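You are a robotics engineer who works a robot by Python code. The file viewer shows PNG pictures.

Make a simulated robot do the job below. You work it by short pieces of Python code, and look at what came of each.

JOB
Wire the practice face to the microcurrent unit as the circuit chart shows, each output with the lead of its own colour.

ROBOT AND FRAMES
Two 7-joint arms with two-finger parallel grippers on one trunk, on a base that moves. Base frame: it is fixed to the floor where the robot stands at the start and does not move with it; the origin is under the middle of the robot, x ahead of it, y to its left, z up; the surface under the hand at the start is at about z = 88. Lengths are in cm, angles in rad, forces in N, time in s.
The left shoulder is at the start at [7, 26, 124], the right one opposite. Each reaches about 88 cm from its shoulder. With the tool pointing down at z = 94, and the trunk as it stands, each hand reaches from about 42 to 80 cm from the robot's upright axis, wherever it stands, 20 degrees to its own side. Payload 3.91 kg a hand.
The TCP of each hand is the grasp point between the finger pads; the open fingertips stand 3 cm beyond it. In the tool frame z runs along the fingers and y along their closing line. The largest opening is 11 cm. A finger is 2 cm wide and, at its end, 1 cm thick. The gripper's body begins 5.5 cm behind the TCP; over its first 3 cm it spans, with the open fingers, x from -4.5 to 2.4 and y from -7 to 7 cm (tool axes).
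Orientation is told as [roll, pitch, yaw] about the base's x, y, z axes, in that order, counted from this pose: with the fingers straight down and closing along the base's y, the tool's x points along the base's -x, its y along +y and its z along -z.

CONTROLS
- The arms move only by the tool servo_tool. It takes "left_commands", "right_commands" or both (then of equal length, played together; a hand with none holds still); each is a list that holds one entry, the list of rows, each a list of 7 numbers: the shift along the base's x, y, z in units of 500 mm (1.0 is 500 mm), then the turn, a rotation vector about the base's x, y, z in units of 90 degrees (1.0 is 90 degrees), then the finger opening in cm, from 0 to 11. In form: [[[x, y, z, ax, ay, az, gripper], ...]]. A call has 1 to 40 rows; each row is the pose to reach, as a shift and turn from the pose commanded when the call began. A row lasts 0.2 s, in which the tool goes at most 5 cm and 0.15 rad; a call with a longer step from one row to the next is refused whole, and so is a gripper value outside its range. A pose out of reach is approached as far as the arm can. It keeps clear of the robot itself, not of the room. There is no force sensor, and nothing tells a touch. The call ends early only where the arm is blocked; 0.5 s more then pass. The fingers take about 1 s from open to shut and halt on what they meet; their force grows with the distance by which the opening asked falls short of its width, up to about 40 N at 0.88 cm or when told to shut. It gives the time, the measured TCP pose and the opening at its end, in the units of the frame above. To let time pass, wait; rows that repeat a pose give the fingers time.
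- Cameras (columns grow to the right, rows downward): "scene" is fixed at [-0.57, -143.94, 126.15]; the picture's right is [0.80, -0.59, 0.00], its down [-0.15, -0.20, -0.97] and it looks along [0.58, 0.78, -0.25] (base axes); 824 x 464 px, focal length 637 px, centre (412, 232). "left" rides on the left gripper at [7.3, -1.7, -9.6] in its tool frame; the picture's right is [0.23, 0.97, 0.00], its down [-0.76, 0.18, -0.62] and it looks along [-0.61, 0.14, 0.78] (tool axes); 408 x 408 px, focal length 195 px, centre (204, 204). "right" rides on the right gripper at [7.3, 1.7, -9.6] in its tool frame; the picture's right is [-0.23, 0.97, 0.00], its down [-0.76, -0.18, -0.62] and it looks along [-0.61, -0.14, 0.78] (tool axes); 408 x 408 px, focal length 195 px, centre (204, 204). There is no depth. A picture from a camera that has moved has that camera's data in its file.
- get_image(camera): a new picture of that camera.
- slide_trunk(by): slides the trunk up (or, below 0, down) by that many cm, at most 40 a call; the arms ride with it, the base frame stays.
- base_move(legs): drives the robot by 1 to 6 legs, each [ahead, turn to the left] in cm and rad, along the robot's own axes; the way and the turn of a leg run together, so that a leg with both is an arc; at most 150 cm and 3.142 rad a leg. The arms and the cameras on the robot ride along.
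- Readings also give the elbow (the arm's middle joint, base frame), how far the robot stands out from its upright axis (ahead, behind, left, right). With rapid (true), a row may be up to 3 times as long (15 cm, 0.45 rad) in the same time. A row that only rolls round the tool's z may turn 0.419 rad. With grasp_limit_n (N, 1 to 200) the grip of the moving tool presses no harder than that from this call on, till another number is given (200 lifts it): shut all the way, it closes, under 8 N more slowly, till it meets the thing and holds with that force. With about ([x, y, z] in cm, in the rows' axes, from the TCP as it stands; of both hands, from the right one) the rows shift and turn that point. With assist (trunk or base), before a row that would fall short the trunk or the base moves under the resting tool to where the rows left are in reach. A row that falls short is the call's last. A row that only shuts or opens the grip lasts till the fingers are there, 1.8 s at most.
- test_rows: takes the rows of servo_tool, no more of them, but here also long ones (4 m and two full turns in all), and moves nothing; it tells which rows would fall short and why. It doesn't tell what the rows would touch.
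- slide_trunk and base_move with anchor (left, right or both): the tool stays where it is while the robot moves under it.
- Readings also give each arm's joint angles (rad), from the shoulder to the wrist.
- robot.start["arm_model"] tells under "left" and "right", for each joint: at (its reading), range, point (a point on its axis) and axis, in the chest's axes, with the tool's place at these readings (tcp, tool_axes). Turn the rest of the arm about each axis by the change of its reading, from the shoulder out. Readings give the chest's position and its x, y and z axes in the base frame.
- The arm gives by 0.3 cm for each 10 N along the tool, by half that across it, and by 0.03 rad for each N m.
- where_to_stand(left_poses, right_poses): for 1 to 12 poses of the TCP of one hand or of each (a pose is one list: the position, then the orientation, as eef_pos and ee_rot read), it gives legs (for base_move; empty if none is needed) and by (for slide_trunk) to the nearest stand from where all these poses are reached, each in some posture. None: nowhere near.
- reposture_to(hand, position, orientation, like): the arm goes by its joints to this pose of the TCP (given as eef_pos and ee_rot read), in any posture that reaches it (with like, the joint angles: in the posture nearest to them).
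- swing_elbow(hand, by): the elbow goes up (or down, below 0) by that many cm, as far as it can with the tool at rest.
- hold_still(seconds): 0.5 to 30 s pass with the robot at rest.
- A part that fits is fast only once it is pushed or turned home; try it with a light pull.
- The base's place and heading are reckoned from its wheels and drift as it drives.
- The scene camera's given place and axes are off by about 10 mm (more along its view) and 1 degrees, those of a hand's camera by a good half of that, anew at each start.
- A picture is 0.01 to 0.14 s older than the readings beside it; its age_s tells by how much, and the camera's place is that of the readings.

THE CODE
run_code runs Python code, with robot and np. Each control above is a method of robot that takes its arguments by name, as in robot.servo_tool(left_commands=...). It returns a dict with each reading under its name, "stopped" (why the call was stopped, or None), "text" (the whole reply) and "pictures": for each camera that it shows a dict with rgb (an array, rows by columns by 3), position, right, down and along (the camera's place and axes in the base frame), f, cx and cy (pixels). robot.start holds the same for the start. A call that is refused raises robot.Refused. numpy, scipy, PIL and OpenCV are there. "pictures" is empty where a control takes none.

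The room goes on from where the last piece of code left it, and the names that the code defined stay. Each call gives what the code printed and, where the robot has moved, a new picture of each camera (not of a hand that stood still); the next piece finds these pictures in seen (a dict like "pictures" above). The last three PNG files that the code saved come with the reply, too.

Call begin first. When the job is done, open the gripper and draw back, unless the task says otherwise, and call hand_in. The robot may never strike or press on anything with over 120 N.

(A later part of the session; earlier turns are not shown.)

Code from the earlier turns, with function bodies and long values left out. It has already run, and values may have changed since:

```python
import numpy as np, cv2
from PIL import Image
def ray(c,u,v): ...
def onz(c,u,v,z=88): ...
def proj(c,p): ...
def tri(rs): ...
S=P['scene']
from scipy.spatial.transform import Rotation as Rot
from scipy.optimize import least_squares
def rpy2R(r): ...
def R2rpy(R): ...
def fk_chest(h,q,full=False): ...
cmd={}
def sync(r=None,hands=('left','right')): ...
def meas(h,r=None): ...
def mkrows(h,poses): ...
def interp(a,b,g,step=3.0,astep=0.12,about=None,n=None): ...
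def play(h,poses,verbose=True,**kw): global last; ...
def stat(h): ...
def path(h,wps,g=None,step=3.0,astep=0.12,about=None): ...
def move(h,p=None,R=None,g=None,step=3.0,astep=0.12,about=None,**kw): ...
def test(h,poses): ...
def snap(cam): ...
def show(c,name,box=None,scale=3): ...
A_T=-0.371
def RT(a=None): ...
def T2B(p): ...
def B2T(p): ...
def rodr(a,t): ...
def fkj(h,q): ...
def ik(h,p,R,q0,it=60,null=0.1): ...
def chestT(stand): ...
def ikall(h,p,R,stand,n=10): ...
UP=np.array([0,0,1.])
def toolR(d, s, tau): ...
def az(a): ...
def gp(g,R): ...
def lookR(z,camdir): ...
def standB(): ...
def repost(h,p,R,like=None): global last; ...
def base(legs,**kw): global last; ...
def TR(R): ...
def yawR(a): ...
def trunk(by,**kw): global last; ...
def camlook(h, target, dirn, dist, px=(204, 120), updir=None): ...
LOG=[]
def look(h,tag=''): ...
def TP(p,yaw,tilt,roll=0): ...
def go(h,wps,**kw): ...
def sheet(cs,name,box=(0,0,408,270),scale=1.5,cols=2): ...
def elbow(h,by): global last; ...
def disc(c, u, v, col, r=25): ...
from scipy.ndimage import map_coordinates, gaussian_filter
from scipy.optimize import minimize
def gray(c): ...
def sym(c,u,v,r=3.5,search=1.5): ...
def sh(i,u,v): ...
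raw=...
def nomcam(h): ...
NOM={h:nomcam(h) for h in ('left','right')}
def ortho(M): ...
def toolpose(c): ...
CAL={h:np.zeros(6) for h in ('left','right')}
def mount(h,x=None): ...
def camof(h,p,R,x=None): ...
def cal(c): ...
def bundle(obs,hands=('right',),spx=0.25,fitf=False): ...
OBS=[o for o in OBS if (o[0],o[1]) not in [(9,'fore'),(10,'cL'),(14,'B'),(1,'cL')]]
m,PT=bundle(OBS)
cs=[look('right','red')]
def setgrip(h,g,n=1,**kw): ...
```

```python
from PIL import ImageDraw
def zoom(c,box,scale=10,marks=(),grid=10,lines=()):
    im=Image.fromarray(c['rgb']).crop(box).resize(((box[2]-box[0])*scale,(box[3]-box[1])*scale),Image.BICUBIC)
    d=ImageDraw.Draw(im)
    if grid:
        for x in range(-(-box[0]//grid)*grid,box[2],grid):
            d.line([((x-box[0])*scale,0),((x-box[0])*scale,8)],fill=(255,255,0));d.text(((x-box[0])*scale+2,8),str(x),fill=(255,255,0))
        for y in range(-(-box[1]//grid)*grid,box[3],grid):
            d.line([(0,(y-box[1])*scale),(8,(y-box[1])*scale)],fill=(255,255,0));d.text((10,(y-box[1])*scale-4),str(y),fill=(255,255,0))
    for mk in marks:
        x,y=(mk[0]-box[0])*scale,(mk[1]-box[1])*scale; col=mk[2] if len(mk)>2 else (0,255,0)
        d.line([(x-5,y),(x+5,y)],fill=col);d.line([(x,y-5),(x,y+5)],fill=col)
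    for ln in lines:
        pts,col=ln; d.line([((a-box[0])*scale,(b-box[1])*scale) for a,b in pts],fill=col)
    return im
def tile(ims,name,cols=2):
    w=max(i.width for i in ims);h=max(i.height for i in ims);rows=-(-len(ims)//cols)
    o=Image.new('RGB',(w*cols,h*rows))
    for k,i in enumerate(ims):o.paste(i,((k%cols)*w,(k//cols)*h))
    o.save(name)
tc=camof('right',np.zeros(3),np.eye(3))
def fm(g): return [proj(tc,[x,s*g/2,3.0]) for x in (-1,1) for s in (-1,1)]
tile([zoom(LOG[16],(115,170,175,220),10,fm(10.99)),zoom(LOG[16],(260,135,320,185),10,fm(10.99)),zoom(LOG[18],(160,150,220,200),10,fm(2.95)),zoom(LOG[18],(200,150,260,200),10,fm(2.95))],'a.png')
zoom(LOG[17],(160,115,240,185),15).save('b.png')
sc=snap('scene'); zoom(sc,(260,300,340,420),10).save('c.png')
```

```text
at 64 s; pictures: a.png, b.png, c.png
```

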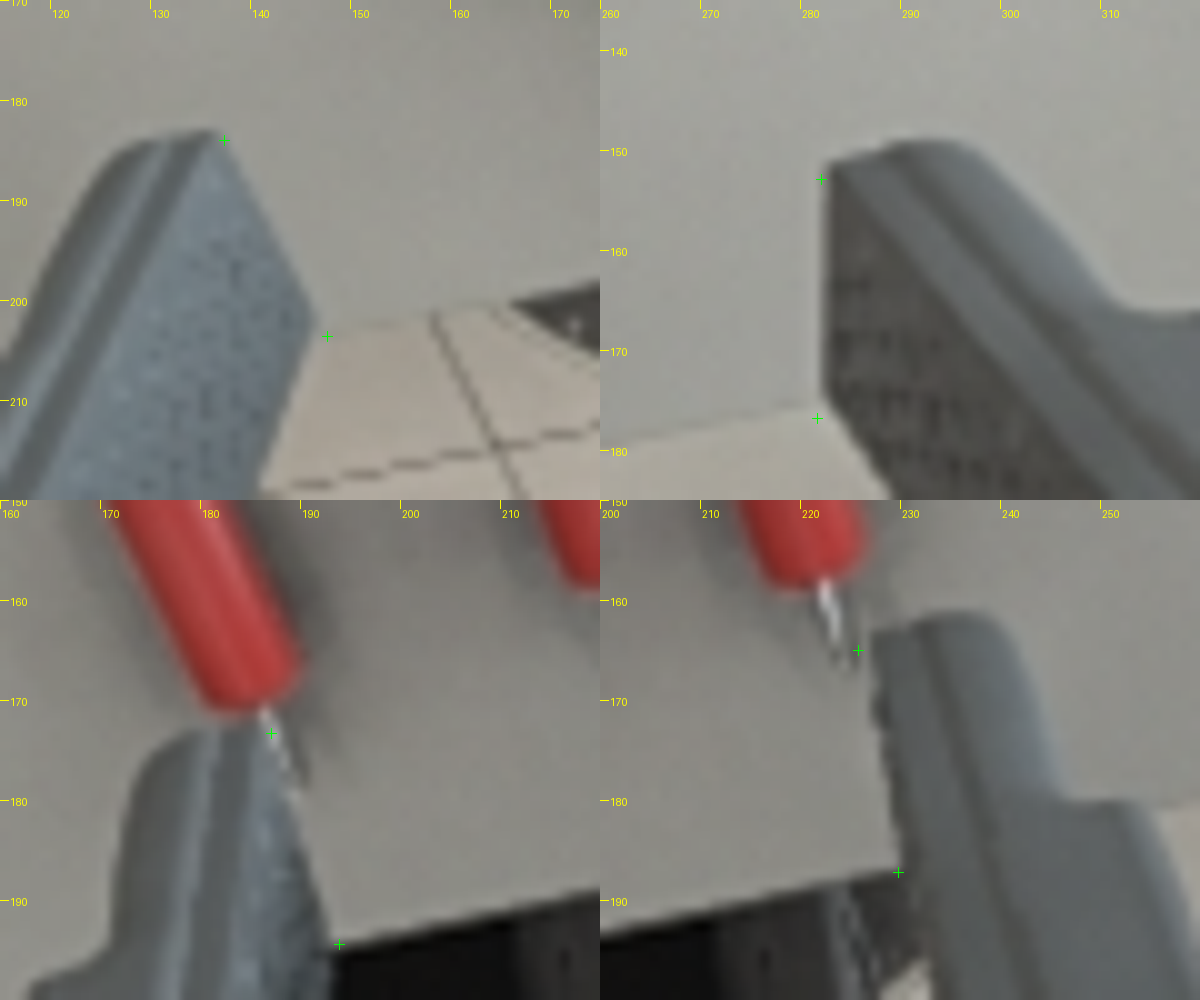

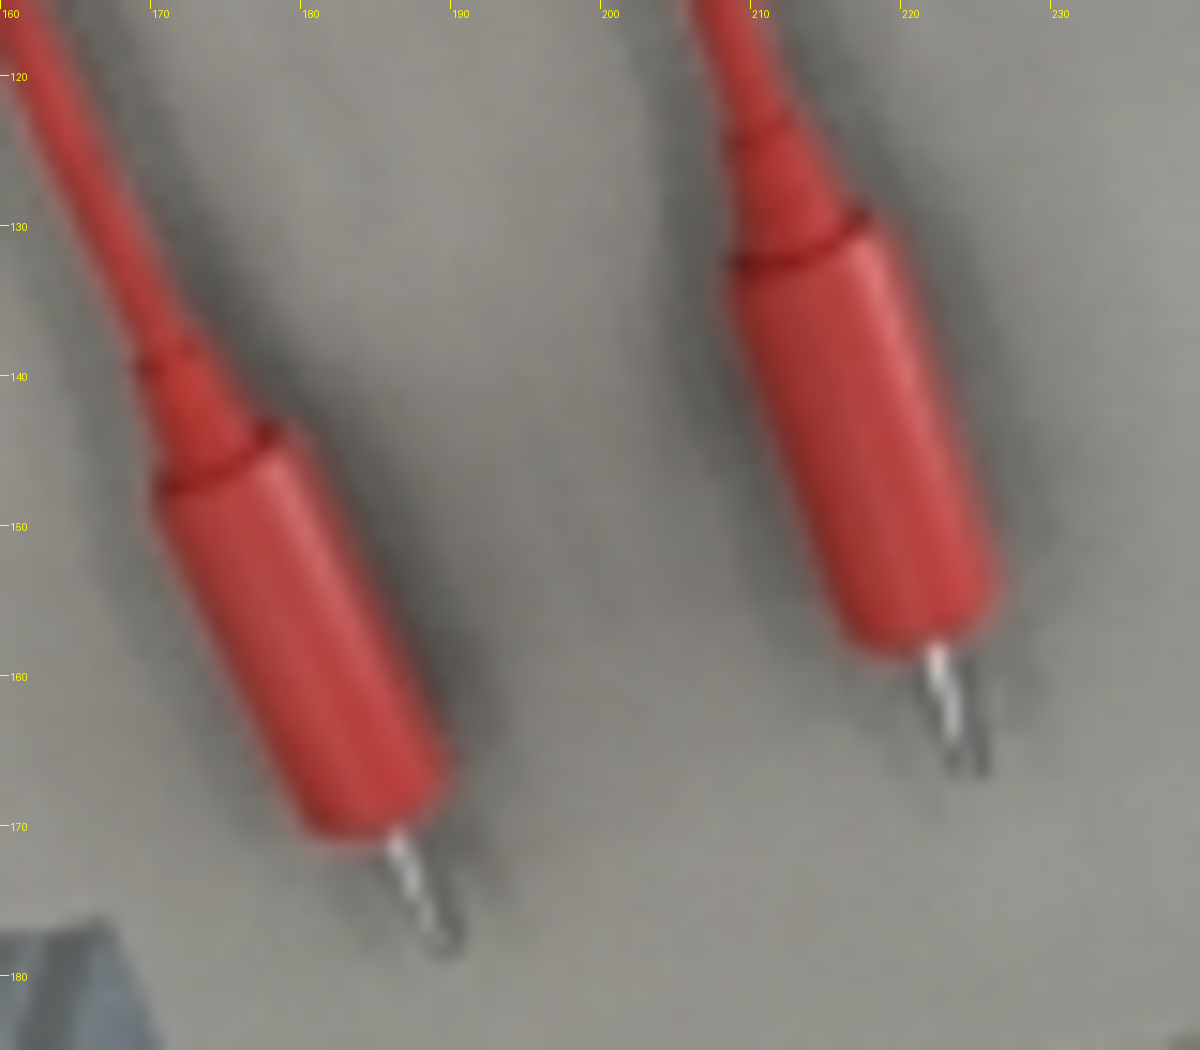

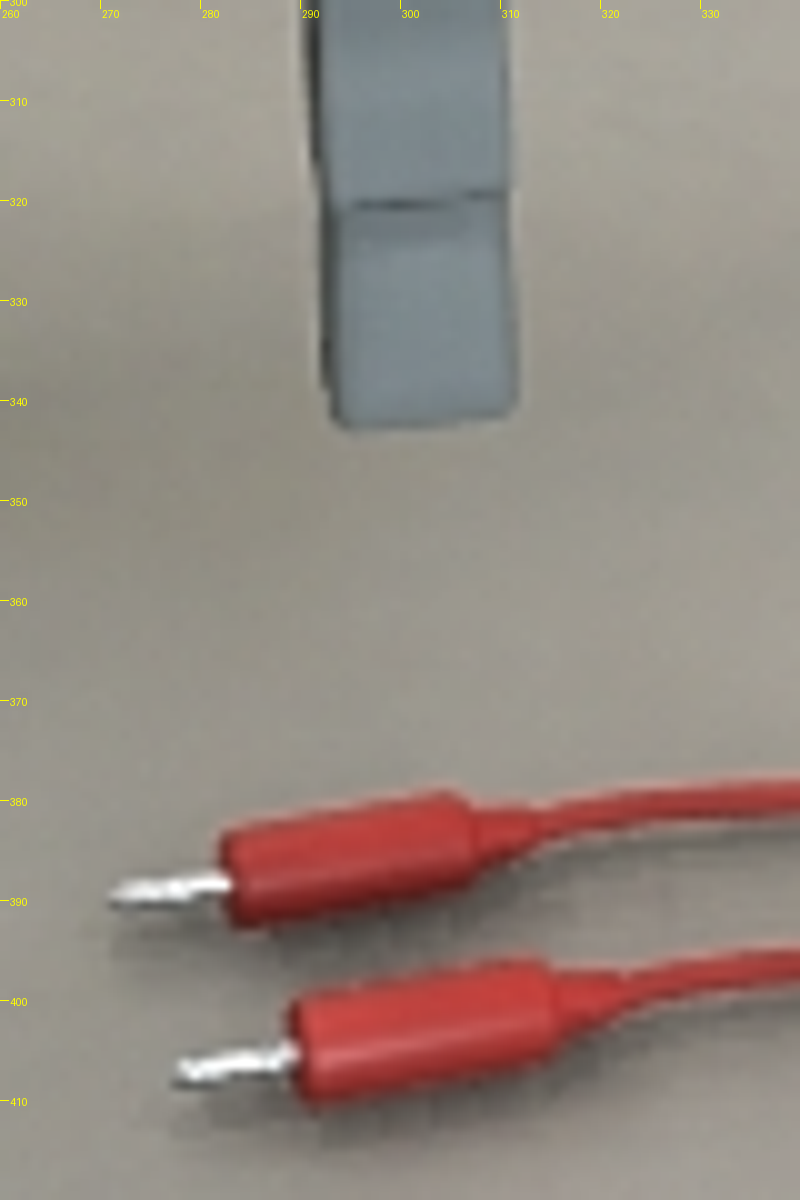

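```python
FING={'right':[([1,-5.495,3],(137.2,182.8)),([-1,-5.495,3],(146.7,202)),([1,5.495,3],(282.5,151.2)),([-1,5.495,3],(282.3,175.0))],'left':[]}
def bundle(obs,hands=('right',),spx=0.15):
    ids=sorted({o[0] for o in obs});names=sorted({o[1] for o in obs})
    tp={i:toolpose(LOG[i]) for i in ids}
    X0=[tri([ray(cal(LOG[i]),*u) for i,n,u in obs if n==nm])[0] for nm in names]
    nh=len(hands)
    def unpack(x): return {h:x[6*k:6*k+6] for k,h in enumerate(hands)},x[6*nh:6*nh+3*len(names)].reshape(-1,3),x[6*nh+3*len(names):].reshape(-1,6)
    def res(x):
        m,X,D=unpack(x);cams={}
        for k,i in enumerate(ids):
            h=LOG[i]['cam'];cams[i]=camof(h,tp[i][0]+D[k,:3],Rot.from_rotvec(D[k,3:]).as_matrix()@tp[i][1],m.get(h))
        r=[(proj(cams[i],X[names.index(n)])-u)/spx for i,n,u in obs]
        rf=[(proj(camof(h,np.zeros(3),np.eye(3),m[h]),P_)-u)/0.5 for h in hands for P_,u in FING[h]]
        return np.r_[np.ravel(r),np.ravel(D/([.055]*3+[.0012]*3)),np.ravel([m[h]/([.5]*3+[.01]*3) for h in hands]),np.ravel(rf)]
    x0=np.r_[np.ravel([CAL[h] for h in hands]),np.ravel(X0),np.zeros(6*len(ids))]
    o=least_squares(res,x0,loss='soft_l1',f_scale=2,x_scale='jac')
    m,X,D=unpack(o.x);sd=np.sqrt(np.diag(np.linalg.inv(o.jac.T@o.jac)))
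    r=o.fun[:2*len(obs)].reshape(-1,2)*spx
    print('rms px',np.sqrt((r**2).mean()).round(3),'max',np.abs(r).max().round(2),obs[np.abs(r).max(1).argmax()][:2],'pose rms',D[:,:3].std().round(3),(D[:,3:].std()*1000).round(2),'finger res',o.fun[-8:]*.5)
    for k,h in enumerate(hands): print(h,m[h][:3],m[h][3:]*1000,'sd',sd[6*k:6*k+3],sd[6*k+3:6*k+6]*1000)
    return m,dict(zip(names,X))
m,PT=bundle(OBS);CAL.update(m)
for n,p in PT.items(): print(n,B2T(p))
# scene: average the static pictures
scs=[snap('scene')['rgb'].astype(float) for k in range(4)]
print([np.abs(s-scs[0]).mean().round(2) for s in scs])
sc=dict(S);sc['rgb']=np.mean(scs,0).astype(np.uint8)
SOBS={}
for n,uv in dict(A=(529.5,303),B=(548.5,317.7),C=(570.3,335.2),chin=(583.8,383.5),cL=(617.2,349.3),fore=(703.5,352.5),cR=(666.2,384.8)).items():
    SOBS[n],f=sym(sc,*uv,r=2.5,search=.5);print(n,SOBS[n],round(f,2))
tile([zoom(sc,(515,285,585,355),8,list(SOBS.values())),zoom(sc,(565,335,725,405),7,list(SOBS.values()))],'a.png',1)
```

```text
rms px 0.047 max 0.15 (9, 'B') pose rms 0.041 0.3 finger res [ 0.05 -0.14  0.89  0.45 -0.2  -0.04 -0.41  0.37]
right [ 0.41 -0.51 -0.42] [-15.4    7.48   0.66] sd [0.05 0.05 0.05] [2.33 2.56 2.21]
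A [ 91.88 -52.11  92.01]
B [ 91.93 -58.28  92.02]
C [ 92.02 -64.46  92.  ]
cL [ 90.05 -78.07  96.21]
cR [ 90.09 -86.46  96.29]
chin [ 83.69 -82.32  95.15]
fore [ 97.65 -82.22  96.87]
[np.float64(0.0), np.float64(0.8), np.float64(0.8), np.float64(0.8)]
A [529.46 303.06] 0.03
B [548.49 318.06] 0.05
C [570.31 335.22] 0.03
chin [583.77 383.6 ] 0.13
cL [617.37 349.47] 0.09
fore [703.93 352.5 ] 0.03
cR [666.52 385.  ] 0.03
at 64 s; pictures: a.png
```

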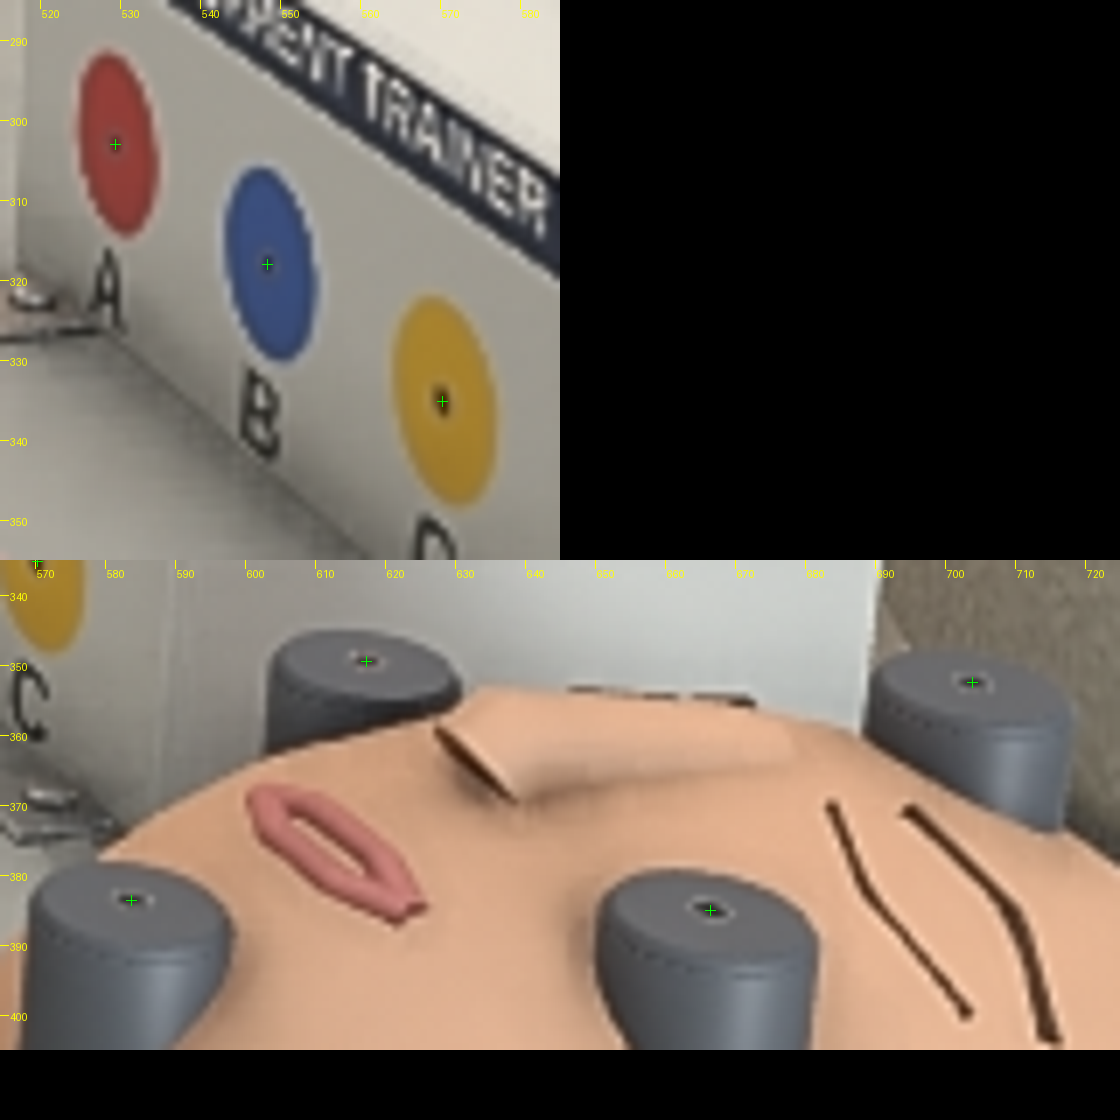

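```python
SR0=ortho(np.c_[S['right'],S['down'],S['along']])
def scam(x):
    M=Rot.from_rotvec(x[3:]).as_matrix()@SR0
    return dict(position=S['position']+x[:3],right=M[:,0],down=M[:,1],along=M[:,2],f=S['f'],cx=412.,cy=232.)
def fitscene(PT):
    o=least_squares(lambda x:np.r_[np.ravel([(proj(scam(x),PT[n])-SOBS[n])/0.3 for n in SOBS if n in PT]),x/([2]*3+[.03]*3)],np.zeros(6))
    print('scene',o.x[:3],o.x[3:]*1000,'res',o.fun[:-6]*.3); return scam(o.x)
SC=fitscene(PT)
def projs(c,Pn):
    q=Pn-c['position'];z=q@c['along']
    return np.c_[c['cx']+c['f']*(q@c['right'])/z,c['cy']+c['f']*(q@c['down'])/z]
# plug model: s along the axis from the body's front face (pin at s>0)
PL=dict(r=0.65,L=3.1,bl=0.8,br0=0.42,br1=0.28,pin=1.4,pr=0.19,ch=0.1)
TH=np.linspace(0,2*np.pi,32,endpoint=False)
def circ(c0,d,r):
    a=np.cross(d,[0.3,0.5,0.81]);a/=np.linalg.norm(a);b=np.cross(d,a)
    return c0+r*(np.outer(np.cos(TH),a)+np.outer(np.sin(TH),b))
def hull(c,f,d,prof):
    u=np.vstack([projs(c,circ(f+d*s,d,r)) for s,r in prof])
    return u[cv2.convexHull(u.astype(np.float32),returnPoints=False)[:,0]]
def plugparts(c,f,d,pl=None):
    pl=pl or PL;ch=pl['ch']
    return [hull(c,f,d,[(0,pl['r']-ch),(-ch,pl['r']),(-pl['L']+ch,pl['r']),(-pl['L'],pl['r']-ch)]),hull(c,f,d,[(-pl['L'],pl['br0']),(-pl['L']-pl['bl'],pl['br1'])]),hull(c,f,d,[(0,pl['pr']),(pl['pin']-.15,pl['pr']),(pl['pin'],pl['pr']*.5)])]
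def outl(c,f,d,col=(0,255,0)): return [(list(h_)+[h_[0]],col) for h_ in plugparts(c,f,d)]
def sdist(poly,pts):
    a=poly;b=np.roll(poly,-1,0);e=b-a;n=np.c_[e[:,1],-e[:,0]];n/=np.linalg.norm(n,axis=1)[:,None]+1e-9
    if ((poly.mean(0)-a)*n).sum(1).mean()>0:n=-n
    ok=np.linalg.norm(e,axis=1)>1e-4
    return ((pts[:,None]-a[None,ok])*n[None,ok]).sum(2).max(1)
def colorness(rgb,col):
    im=rgb.astype(float);Rr,G,B=im[...,0],im[...,1],im[...,2]
    return {'r':Rr-(G+B)/2,'b':B-(Rr+G)/2,'y':(Rr+G)/2-B}[col]
def edgepts(c,col,f,d,tol=2.5,smin=None):
    parts=plugparts(c,f,d);u=np.vstack(parts);x0,y0=np.maximum(np.floor(u.min(0)-6).astype(int),0);x1,y1=np.ceil(u.max(0)+6).astype(int)
    s=colorness(c['rgb'][y0:y1,x0:x1],col);big=cv2.resize(s,None,fx=4,fy=4,interpolation=cv2.INTER_CUBIC)
    hi=np.percentile(big,95);lo=np.percentile(big,20);th=lo+0.42*(hi-lo)
    cn,_=cv2.findContours((big>th).astype(np.uint8),cv2.RETR_LIST,cv2.CHAIN_APPROX_NONE)
    pts=(np.vstack([k[:,0] for k in cn])[::2]+.5)/4+[x0,y0]
    sd=np.minimum(sdist(parts[0],pts),sdist(parts[1],pts))
    a=proj(c,f-d*(PL['L']+PL['bl']*.8));b=proj(c,f);ax=(b-a)/np.linalg.norm(b-a)
    return pts[(np.abs(sd)<tol)&((pts-a)@ax>0)]
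def fitplug(cams,col,f,d,shape=False,zfix=None,flat=True,tols=(4,2.5,1.5)):
    a0=np.arctan2(d[1],d[0]);x=np.r_[f,a0,np.arcsin(d[2]),PL['r'],PL['L'],PL['br0']]
    def un(x):
        pl=dict(PL);pl.update(r=x[5],L=x[6],br0=x[7])
        return x[:3],np.array([np.cos(x[3])*np.cos(x[4]),np.sin(x[3])*np.cos(x[4]),np.sin(x[4])]),pl
    for tol in tols:
        f,d,pl=un(x);E=[edgepts(c,col,f,d,tol) for c in cams]
        def res(x):
            f,d,pl=un(x);r=[]
            for c,e in zip(cams,E):
                pp=plugparts(c,f,d,pl);r.append(np.minimum(sdist(pp[0],e),sdist(pp[1],e))+.12)
            w=1 if shape else 1e3
            return np.r_[np.concatenate(r),w*(x[5]-PL['r']),w*(x[6]-PL['L']),w*(x[7]-PL['br0']),x[4]*(500 if flat else 0),0 if zfix is None else 200*(x[2]-zfix)]
        o=least_squares(res,x,loss='soft_l1',f_scale=.4);x=o.x
    f,d,pl=un(x);dT=B2T(d)
    print('plug',B2T(f),'az',round(np.arctan2(dT[1],dT[0]),3),'el',round(x[4],3),'rms',np.sqrt((o.fun**2).mean()).round(2),x[5:] if shape else '')
    return f,d
c15,c17=cal(LOG[15]),cal(LOG[17]);sc2=dict(SC,rgb=sc['rgb'])
res_=[]
for uv15,uv17,uvs in [((215,208.5),(184.8,167.5),(283,388)),((238,194),(221.5,155),(290,405))]:
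    f,e=tri([ray(c15,*uv15),ray(c17,*uv17),ray(sc2,*uvs)]);print(B2T(f),np.round(e,2))
    res_.append(fitplug([c15,c17,sc2],'r',f,T2B([-1,0,0]),shape=True))
tile([zoom(c17,(160,115,240,185),8,lines=sum([outl(c17,*r_) for r_ in res_],[])),zoom(sc2,(260,365,340,420),8,lines=sum([outl(sc2,*r_) for r_ in res_],[])),zoom(c15,(185,160,265,230),8,lines=sum([outl(c15,*r_) for r_ in res_],[]))],'a.png')
```

```text
scene [ 0.52 -0.14 -0.67] [-0.81 -2.52  8.43] res [-0.12 -0.03 -0.09 -0.07  0.17  0.    0.02  0.01  0.08  0.28  0.1   0.02 -0.17 -0.21]
[ 54.93 -62.63  88.39] [0.08 0.05 0.04]
plug [ 54.79 -62.71  88.43] az -3.028 el 0.0 rms 0.32 [0.6  2.96 0.45]
[ 55.46 -67.04  88.43] [0.06 0.04 0.02]
plug [ 55.32 -67.07  88.41] az -3.025 el 0.0 rms 0.33 [0.62 2.93 0.47]
at 64 s; pictures: a.png
```

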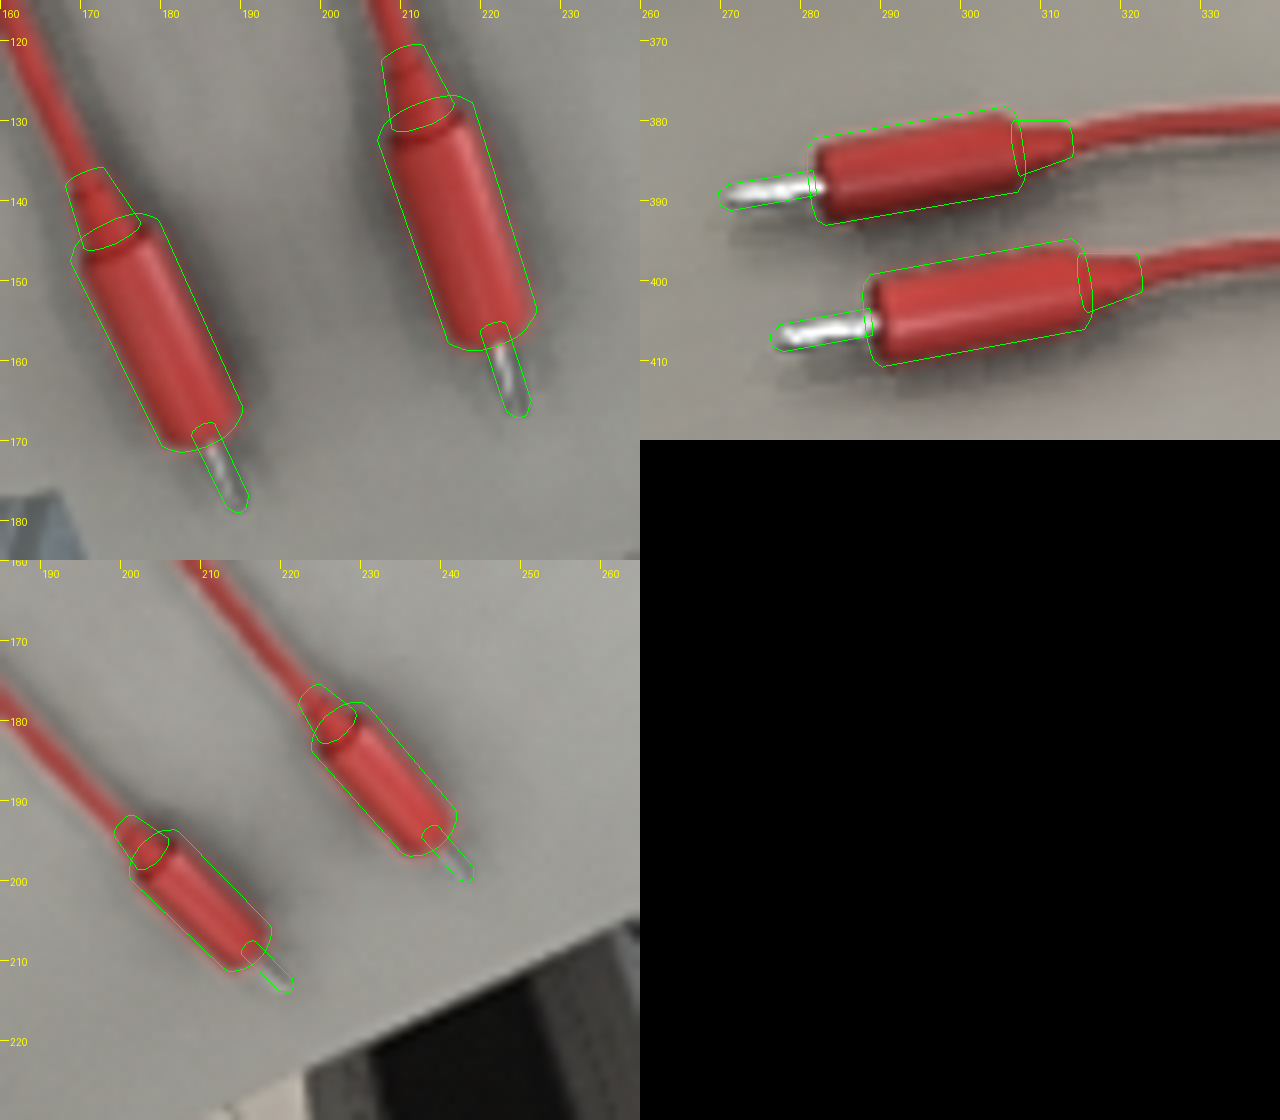

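```python
PL.update(r=0.6,L=3.0,br0=0.45,br1=0.28,bl=0.75)
ZP=88.42
def standT(dz=0):
    s=standB();p=B2T([s[0],s[1],s[3]+dz]);return (p[0],p[1],s[2]-A_T,p[2])
print(standT())
def best(h,p,R,stand,seeds):
    o,Rc=chestT(stand);out=[]
    for q0 in seeds:
        q,e,mg,ps=ik(h,Rc.T@(p-o),Rc.T@R,q0,it=70)
        if e<2e-3: out.append((round(mg,2),q,Rc@ps[3]+o))
    return max(out,key=lambda x:x[0]) if out else None
seeds=[[1.8,.3,-2,1.5,-1.1,0,2.5],[1.2,.3,-1.2,1.5,-1.1,-1,2]]
for dz in (0,-7):
  for t in (5,15,28):
    for roll in (0,15,30,45):
        r_=np.radians(roll);p,R=gp([90.2,-52.1,92],toolR([1,0,0],[0,np.sin(r_),-np.cos(r_)],np.radians(t)))
        print(dz,t,roll,best('right',p,R,standT(dz),seeds))
seeds=[[1.4,.8,-1.7,1.3,0,0,-1.7],[1.0,.7,-.8,1.5,-.6,0,-2.2]]
for n in ('fore','cL','chin'):
    for a in (-0.4,0,0.4,0.8):
        p,R=gp(B2T(PT[n])+[0,0,1.7],toolR(-UP,az(a),np.radians(28)));print(n,a,best('right',p,R,standT(),seeds))
```

```text
(np.float64(19.39724827592371), np.float64(-53.86206605137028), np.float64(0.15093187719167778), np.float64(118.94))
0 5 0 (np.float64(0.23), array([ 1.32, -0.17,  0.05,  0.37, -1.24, -1.69,  1.53]), array([ 65.77, -66.8 , 112.61]))
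0 5 15 (np.float64(0.35), array([ 1.69,  0.08, -1.92,  0.83, -1.12,  0.4 ,  2.58]), array([ 67.63, -73.1 , 122.47]))
0 5 30 (np.float64(0.45), array([ 1.58,  0.29, -1.68,  0.99, -1.01,  0.32,  2.55]), array([ 68.12, -80.55, 119.02]))
0 5 45 (np.float64(0.54), array([ 1.43,  0.41, -1.46,  1.06, -0.92,  0.34,  2.46]), array([ 67.23, -85.41, 114.1 ]))
0 15 0 (np.float64(0.23), array([ 1.72, -0.02, -1.95,  0.88, -1.23,  0.13,  2.66]), array([ 66.77, -69.24, 123.31]))
0 15 15 (np.float64(0.33), array([ 1.63,  0.21, -1.7 ,  1.1 , -1.14,  0.  ,  2.66]), array([ 68.13, -77.68, 120.72]))
0 15 30 (np.float64(0.41), array([ 1.48,  0.38, -1.47,  1.23, -1.02, -0.04,  2.6 ]), array([ 67.64, -84.09, 115.96]))
0 15 45 (np.float64(0.52), array([ 1.28,  0.48, -1.23,  1.28, -0.92, -0.01,  2.48]), array([ 65.84, -88.19, 110.1 ]))
0 28 0 (np.float64(0.2), array([ 1.65,  0.1 , -1.76,  1.18, -1.27, -0.32,  2.79]), array([ 67.77, -73.46, 121.2 ]))
0 28 15 (np.float64(0.28), array([ 1.5 ,  0.29, -1.5 ,  1.34, -1.17, -0.43,  2.72]), array([ 68.05, -80.67, 116.7 ]))
0 28 30 (np.float64(0.41), array([ 1.3 ,  0.42, -1.23,  1.44, -1.04, -0.46,  2.59]), array([ 66.46, -86.02, 110.53]))
0 28 45 (np.float64(0.56), array([ 1.09,  0.49, -1.  ,  1.49, -0.88, -0.4 ,  2.44]), array([ 63.62, -89.2 , 104.43]))
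-7 5 0 (np.float64(0.15), array([ 1.5 , -0.17,  0.1 ,  0.19, -1.3 , -1.71,  1.6 ]), array([ 66.38, -66.96, 112.55]))
-7 5 15 (np.float64(0.32), array([ 1.83,  0.07, -1.99,  0.84, -1.14,  0.53,  2.62]), array([ 66.77, -72.8 , 120.45]))
-7 5 30 (np.float64(0.39), array([ 1.72,  0.29, -1.71,  1.02, -1.06,  0.41,  2.61]), array([ 67.79, -80.64, 116.92]))
-7 5 45 (np.float64(0.45), array([ 1.55,  0.43, -1.47,  1.11, -0.97,  0.38,  2.56]), array([ 67.43, -85.99, 111.57]))
-7 15 0 (np.float64(0.22), array([ 1.87, -0.04, -2.04,  0.9 , -1.25,  0.29,  2.7 ]), array([ 65.63, -68.83, 121.6 ]))
-7 15 15 (np.float64(0.27), array([ 1.78,  0.2 , -1.77,  1.12, -1.17,  0.13,  2.73]), array([ 67.46, -77.44, 119.24]))
-7 15 30 (np.float64(0.31), array([ 1.63,  0.38, -1.51,  1.25, -1.08,  0.05,  2.69]), array([ 67.69, -84.13, 114.19]))
-7 15 45 (np.float64(0.4), array([ 1.43,  0.5 , -1.26,  1.33, -0.98,  0.04,  2.6 ]), array([ 66.58, -88.6 , 107.87]))
-7 28 0 (np.float64(0.15), array([ 1.82,  0.08, -1.84,  1.21, -1.28, -0.15,  2.85]), array([ 66.83, -73.14, 120.41]))
-7 28 15 (np.float64(0.17), array([ 1.68,  0.28, -1.58,  1.36, -1.21, -0.28,  2.83]), array([ 67.9 , -80.43, 116.1 ]))
-7 28 30 (np.float64(0.26), array([ 1.49,  0.43, -1.32,  1.48, -1.11, -0.35,  2.75]), array([ 67.35, -86.06, 109.81]))
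-7 28 45 (np.float64(0.39), array([ 1.25,  0.51, -1.04,  1.54, -0.99, -0.36,  2.62]), array([ 65.33, -89.54, 102.68]))
fore -0.4 (np.float64(0.57), array([ 0.94,  0.65, -0.72,  1.63, -0.68, -1.43, -1.42]), array([ 59.77, -95.6 , 102.36]))
fore 0 (np.float64(0.81), array([ 1.38,  0.95, -1.48,  1.7 , -0.56, -0.83, -1.18]), array([  58.29, -103.67,  114.51]))
fore 0.4 (np.float64(0.91), array([ 1.37,  1.06, -1.51,  1.6 , -0.37, -0.3 , -1.53]), array([  55.46, -106.57,  114.97]))
fore 0.8 (np.float64(0.99), array([ 1.43,  1.03, -1.58,  1.32, -0.39,  0.3 , -1.78]), array([  56.41, -105.8 ,  115.87]))
cL -0.4 (np.float64(0.32), array([ 0.78,  0.63, -0.73,  1.93, -0.3 , -1.69, -1.71]), array([ 57.  , -95.36,  97.98]))
cL 0 (np.float64(0.53), array([ 1.  ,  0.9 , -0.94,  1.99, -0.93, -1.12, -1.09]), array([  56.65, -102.81,  106.66]))
cL 0.4 (np.float64(0.59), array([ 0.89,  1.06, -0.86,  1.92, -0.61, -0.59, -1.57]), array([  52.07, -107.33,  107.44]))
cL 0.8 (np.float64(0.81), array([ 0.98,  1.1 , -0.95,  1.7 , -0.62, -0.01, -1.84]), array([  51.93, -108.25,  109.75]))
chin -0.4 (np.float64(0.28), array([ 0.61,  0.78, -0.68,  2.17, -0.17, -1.73, -1.77]), array([  51.98, -100.72,   97.18]))
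chin 0 (np.float64(0.31), array([ 1.04,  1.12, -1.13,  2.21, -0.84, -1.12, -0.96]), array([  52.11, -108.3 ,  110.36]))
chin 0.4 (np.float64(0.4), array([ 1.23,  1.33, -1.51,  2.11, -0.26, -0.55, -1.52]), array([  46.95, -112.36,  115.12]))
chin 0.8 (np.float64(0.63), array([ 0.7 ,  1.28, -0.76,  1.88, -0.53,  0.02, -1.83]), array([  45.35, -112.31,  110.64]))
at 64 s; pictures: none, as the robot has not moved
```

```python
ZT=ZP-0.6
def grasp_pose(f,d,tau,s=-1.7,clear=0.07,lean=0):
    d=np.array([d[0],d[1],0.]);d/=np.linalg.norm(d)
    R=toolR(d,-UP,tau);dep=0.6-clear
    # contact line from the rear edge to the front edge or the tip edge
    if tau<1e-3: mid=0
    else:
        a=-dep*np.tan(tau); b=min(dep/np.tan(tau),a+2/np.cos(tau)); mid=(a+b)/2
    corner=np.array([f[0],f[1],f[2]])+d*(s-(mid if tau>=1e-3 else 1))-UP*dep
    return corner-R@[1,0,3],R
def corr(h,c,p,R):
    # command that takes the true tool pose (as in picture c) to p,R
    pe,Re=toolpose(c);pc,Rc=c['cmd'][h]
    return pc+(p-pe),R@Re.T@Rc
f,d=res_[0]
TAU_U=np.radians(8)
p,R=grasp_pose(f,d,TAU_U)
print(B2T(p))
go('right',[(p+[0,0,2.5],R)],g=3.0)
c=look('right','hover');cc=cal(c);s_=dict(SC,rgb=snap('scene')['rgb'])
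f1,d1=fitplug([cc],'r',f,d,zfix=ZP)
f2,d2=fitplug([cc,s_],'r',f,d)
def fingerlines(c,h,pose,g):
    p,R=pose;out=[]
    for s in (-1,1):
        out.append((list(projs(c,np.array([p+R@[x,s*g/2,z] for x,z in [(1,0),(1,3),(-1,3),(-1,0)]]))),(255,255,0)))
    return out
tile([zoom(cc,(160,110,250,200),7,lines=outl(cc,f1,d1)+fingerlines(cc,'right',toolpose(c),2.95)),zoom(s_,(255,330,345,420),7,lines=outl(s_,f1,d1)+fingerlines(s_,'right',toolpose(c),2.95))],'a.png')
```

```text
[ 56.84 -62.48  91.01]
right t 64.8 pos [ 30.35 -78.81  93.31] err [ 0.03  0.03 -0.2 ] rerr [-2. -2. -1.] w 3.0 q [ 1.97  0.29 -2.09  2.31 -0.97  0.16  0.39] elb [  31.57 -100.    131.82]
plug [ 54.77 -62.82  88.42] az -3.023 el -0.0 rms 0.18 
plug [ 54.81 -62.81  88.45] az -3.025 el 0.0 rms 0.36
at 65 s; pictures: scene, right, a.png
```

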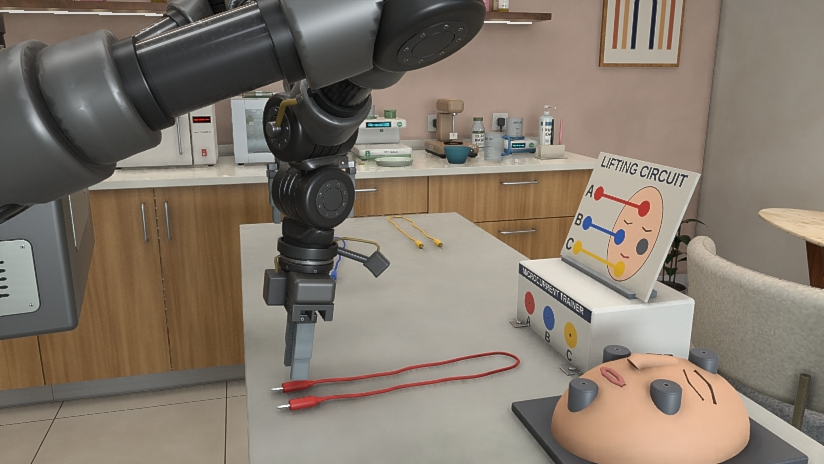

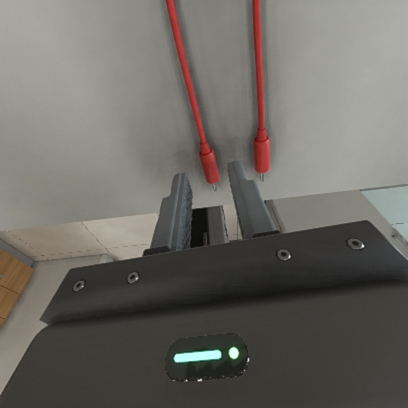

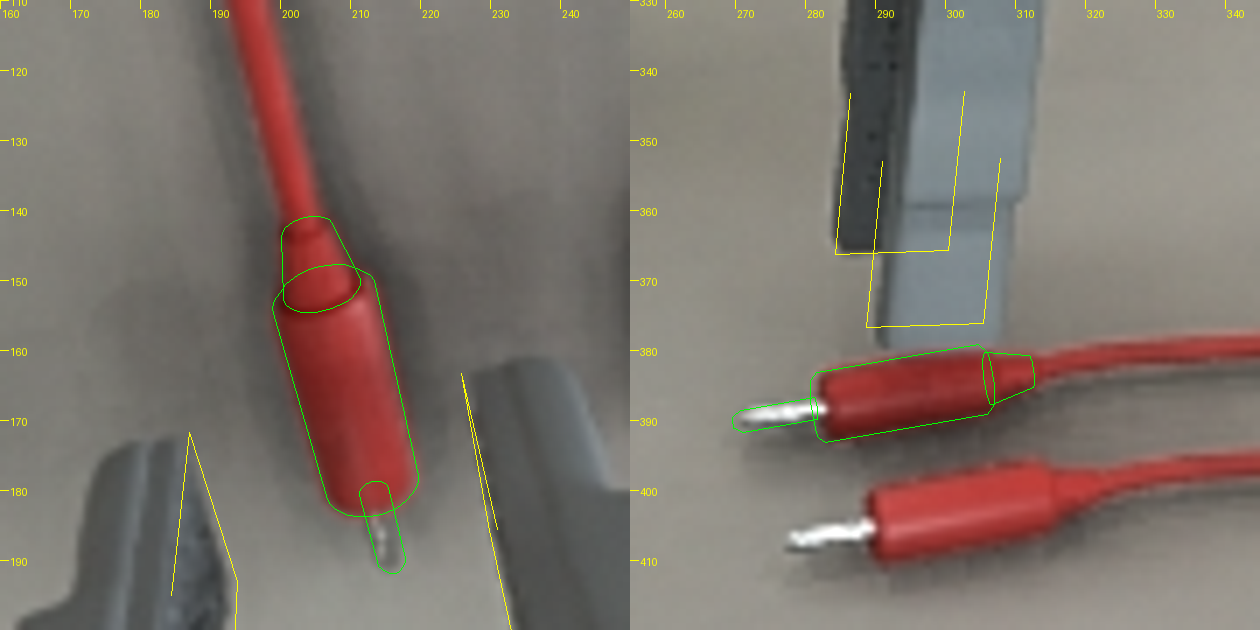

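```python
p,R=corr('right',c,*grasp_pose(f1,d1,TAU_U))
move('right',p+[0,0,0.5],R,step=1.0,verbose=False); move('right',p,R,step=0.25)
ca=look('right','down');sa=dict(SC,rgb=snap('scene')['rgb'])
setgrip('right',1.6);setgrip('right',0.9);setgrip('right',0.0,2)
cb=look('right','closed')
move('right',p+[0,0,3],step=0.6)
cd=look('right','lift');sd_=dict(SC,rgb=snap('scene')['rgb'])
tile([zoom(cal(ca),(170,140,250,220),6,lines=outl(cal(ca),f1,d1)),zoom(sa,(255,340,335,420),6,lines=fingerlines(sa,'right',toolpose(ca),2.95)),zoom(cb,(170,140,250,220),6),zoom(cd,(170,140,250,220),6),zoom(sd_,(255,320,335,400),6)],'a.png',3)
```

```text
right t 66.3 pos [ 30.2  -78.78  91.18] err [-0.04  0.19 -0.06] rerr [2. 3. 3.] w 3.0 q [ 1.91  0.29 -2.12  2.28 -0.97  0.11  0.36] elb [ 32.43 -99.89 129.84]
right t 66.9 pos [ 30.22 -78.79  91.16] err [-0.02  0.18 -0.08] rerr [2. 3. 3.] w 1.58 q [ 1.91  0.29 -2.12  2.28 -0.97  0.11  0.36] elb [ 32.43 -99.89 129.84]
right t 67.5 pos [ 30.23 -78.79  91.15] err [-0.01  0.18 -0.09] rerr [2. 3. 3.] w 1.09 q [ 1.91  0.29 -2.12  2.28 -0.97  0.11  0.36] elb [  32.38 -100.05  129.7 ]
right t 68.3 pos [ 30.24 -78.79  91.15] err [ 0.    0.18 -0.09] rerr [3. 4. 1.] w 1.06 q [ 1.91  0.29 -2.12  2.28 -0.97  0.11  0.35] elb [  32.38 -100.05  129.7 ]
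right t 69.8 pos [ 30.29 -78.84  94.11] err [ 0.05  0.13 -0.13] rerr [3. 4. 1.] w 1.06 q [ 2.    0.3  -2.09  2.31 -0.96  0.19  0.38] elb [  31.41 -100.28  132.55]
at 70 s; pictures: scene, right, a.png
```

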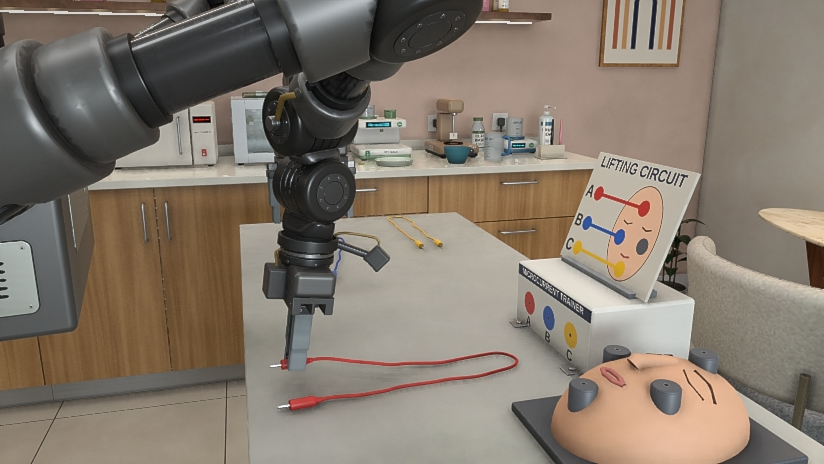

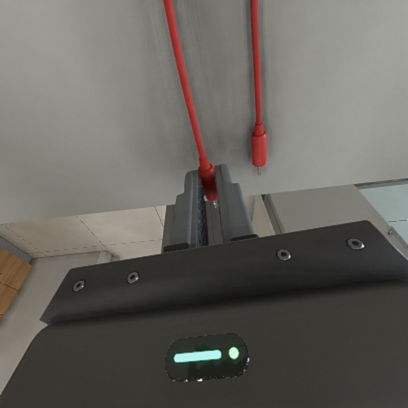

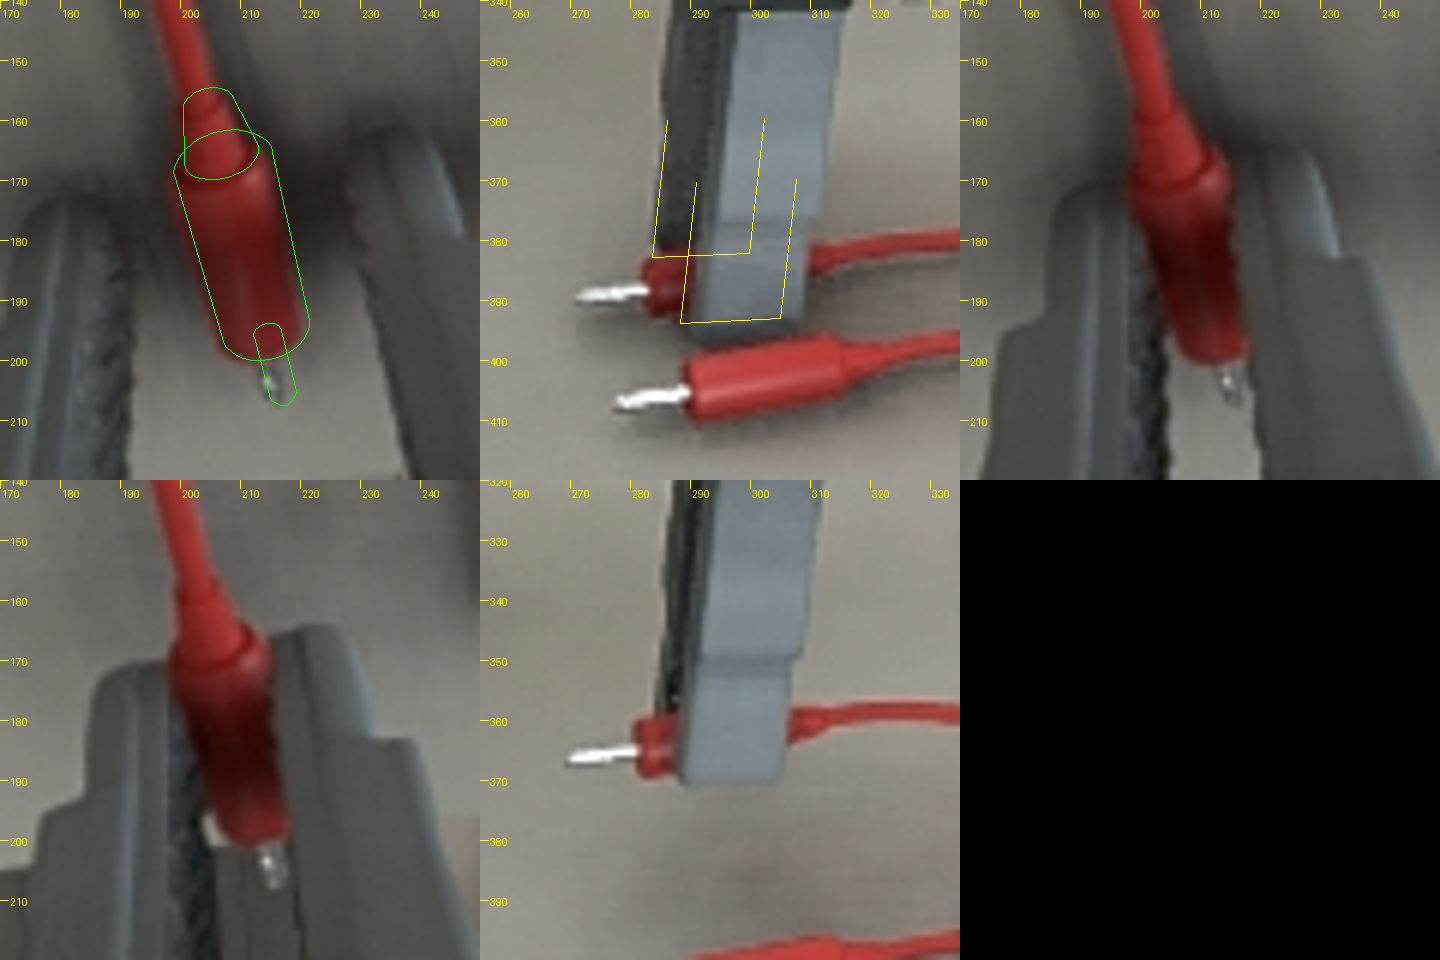

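```python
HELD={}
def setheld(h,f,d,cs):
    fs=[];ds=[]
    for c in cs:
        p,R=toolpose(c);fs.append(R.T@(f-p));ds.append(R.T@d)
    ft=np.mean(fs,0);dt=np.mean(ds,0);print('held',ft,dt);ft[1]=0;dt[1]=0;dt/=np.linalg.norm(dt);HELD[h]=(ft,dt)
def heldtau(h):
    dt=HELD[h][1];return np.arctan2(dt[2],-dt[0])
def plugpose(h,tip,d,s):
    # tool pose that puts the pin tip at 'tip' pointing along d, fingers roughly along s
    R=toolR(d,s,heldtau(h));ft,dt=HELD[h]
    return np.array(tip,float)-R@(ft+dt*PL['pin']),R
def plugT(h,tip,d,s): return plugpose(h,T2B(tip),T2B(d),T2B(s))
setheld('right',f1,d1,[ca,cb])
nU=T2B(az(0.005))
ROLL=np.radians(15);sU=T2B([0,np.sin(ROLL),-np.cos(ROLL)])
wps=[plugT('right',[56,-56,94],az(2.7),-UP),plugT('right',[62,-45,95],az(1.9),-UP),plugT('right',[75,-42,95],az(0.9),-UP),plugT('right',[85,-49,94],az(0.2),[0,.2,-1]),plugpose('right',PT['A']-3*nU,nU,sU)]
go('right',wps,step=2.0,astep=0.1)
```

```text
held [-1.58  0.11  2.92] [-0.99 -0.    0.15]
right t 78.1 pos [ 60.67 -80.1   94.57] err [ 0.14  0.13 -0.01] rerr [4. 3. 4.] w 1.07 q [ 1.72  0.23 -1.85  1.24 -1.08  0.18  2.81] elb [ 34.76 -97.74 123.4 ]
at 78 s; pictures: scene, right
```

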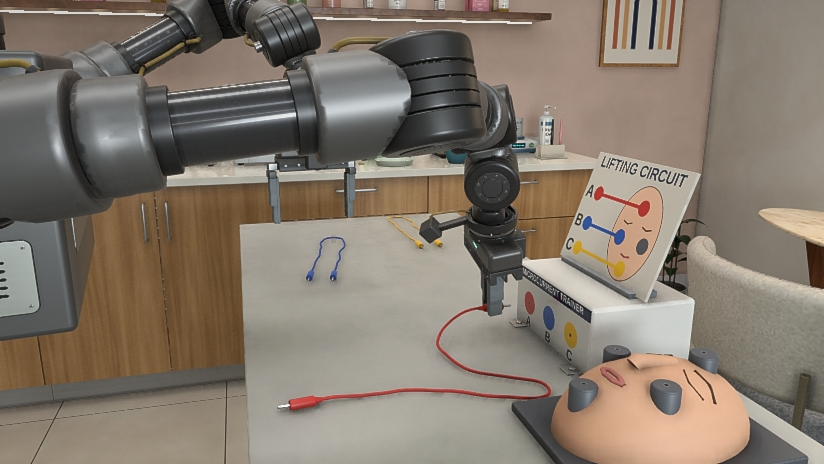

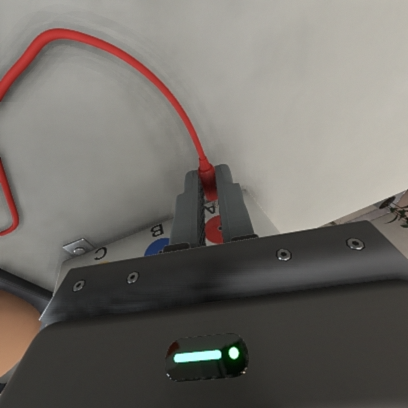

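```python
def scene(n=3):
    return dict(SC,rgb=np.mean([snap('scene')['rgb'].astype(float) for k in range(n)],0).round().astype(np.uint8))
def heldnow(h,c):
    p,R=toolpose(c);ft,dt=HELD[h];return p+R@ft,R@dt
def boxat(u,w=20,h=None):
    h=h or w;return (int(u[0])-w,int(u[1])-h,int(u[0])+w,int(u[1])+h)
def bright(c,g=0.7):
    return dict(c,rgb=(255*(c['rgb']/255.)**g).astype(np.uint8))
def inspect(h,name,n,fn='a.png',w=20,scale=16):
    c=look(h,'ins'+name);cc=cal(c);s_=scene();f,d=heldnow(h,c);hole=PT[name]
    tip=f+d*PL['pin'];print('tip-hole (table)',B2T(tip-hole),'dir',np.round(B2T(d),3))
    ims=[]
    for ov in (0,1):
        for k in (bright(cc),s_):
            u=proj(k,tip-d*0.6);mk=[(*proj(k,hole),(0,255,255)),(*proj(k,tip),(255,0,255))]
            ims.append(zoom(k,boxat(u,w),scale,mk if ov else [],5,lines=outl(k,f,d)+[([proj(k,hole),proj(k,hole-n*2)],(0,255,255))] if ov else []))
    print('pred own tip',proj(cc,tip),'hole',proj(cc,hole),'scene tip',proj(s_,tip),'hole',proj(s_,hole))
    tile(ims,fn);return c,s_
go('right',[plugpose('right',PT['A']-0.5*nU,nU,sU)],step=0.6)
c,s_=inspect('right','A',nU)
```

```text
right t 79.4 pos [ 62.87 -81.07  94.6 ] err [0.01 0.06 0.02] rerr [2. 2. 7.] w 1.07 q [ 1.71  0.18 -1.88  1.09 -1.08  0.24  2.72] elb [ 35.71 -96.17 123.33]
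tip-hole (table) [-0.48  0.18 -0.06] dir [ 1.    0.01 -0.  ]
pred own tip [216.24 207.  ] hole [215.54 211.8 ] scene tip [525.85 303.3 ] hole [529.35 303.03]
at 79 s; pictures: scene, right, a.png
```

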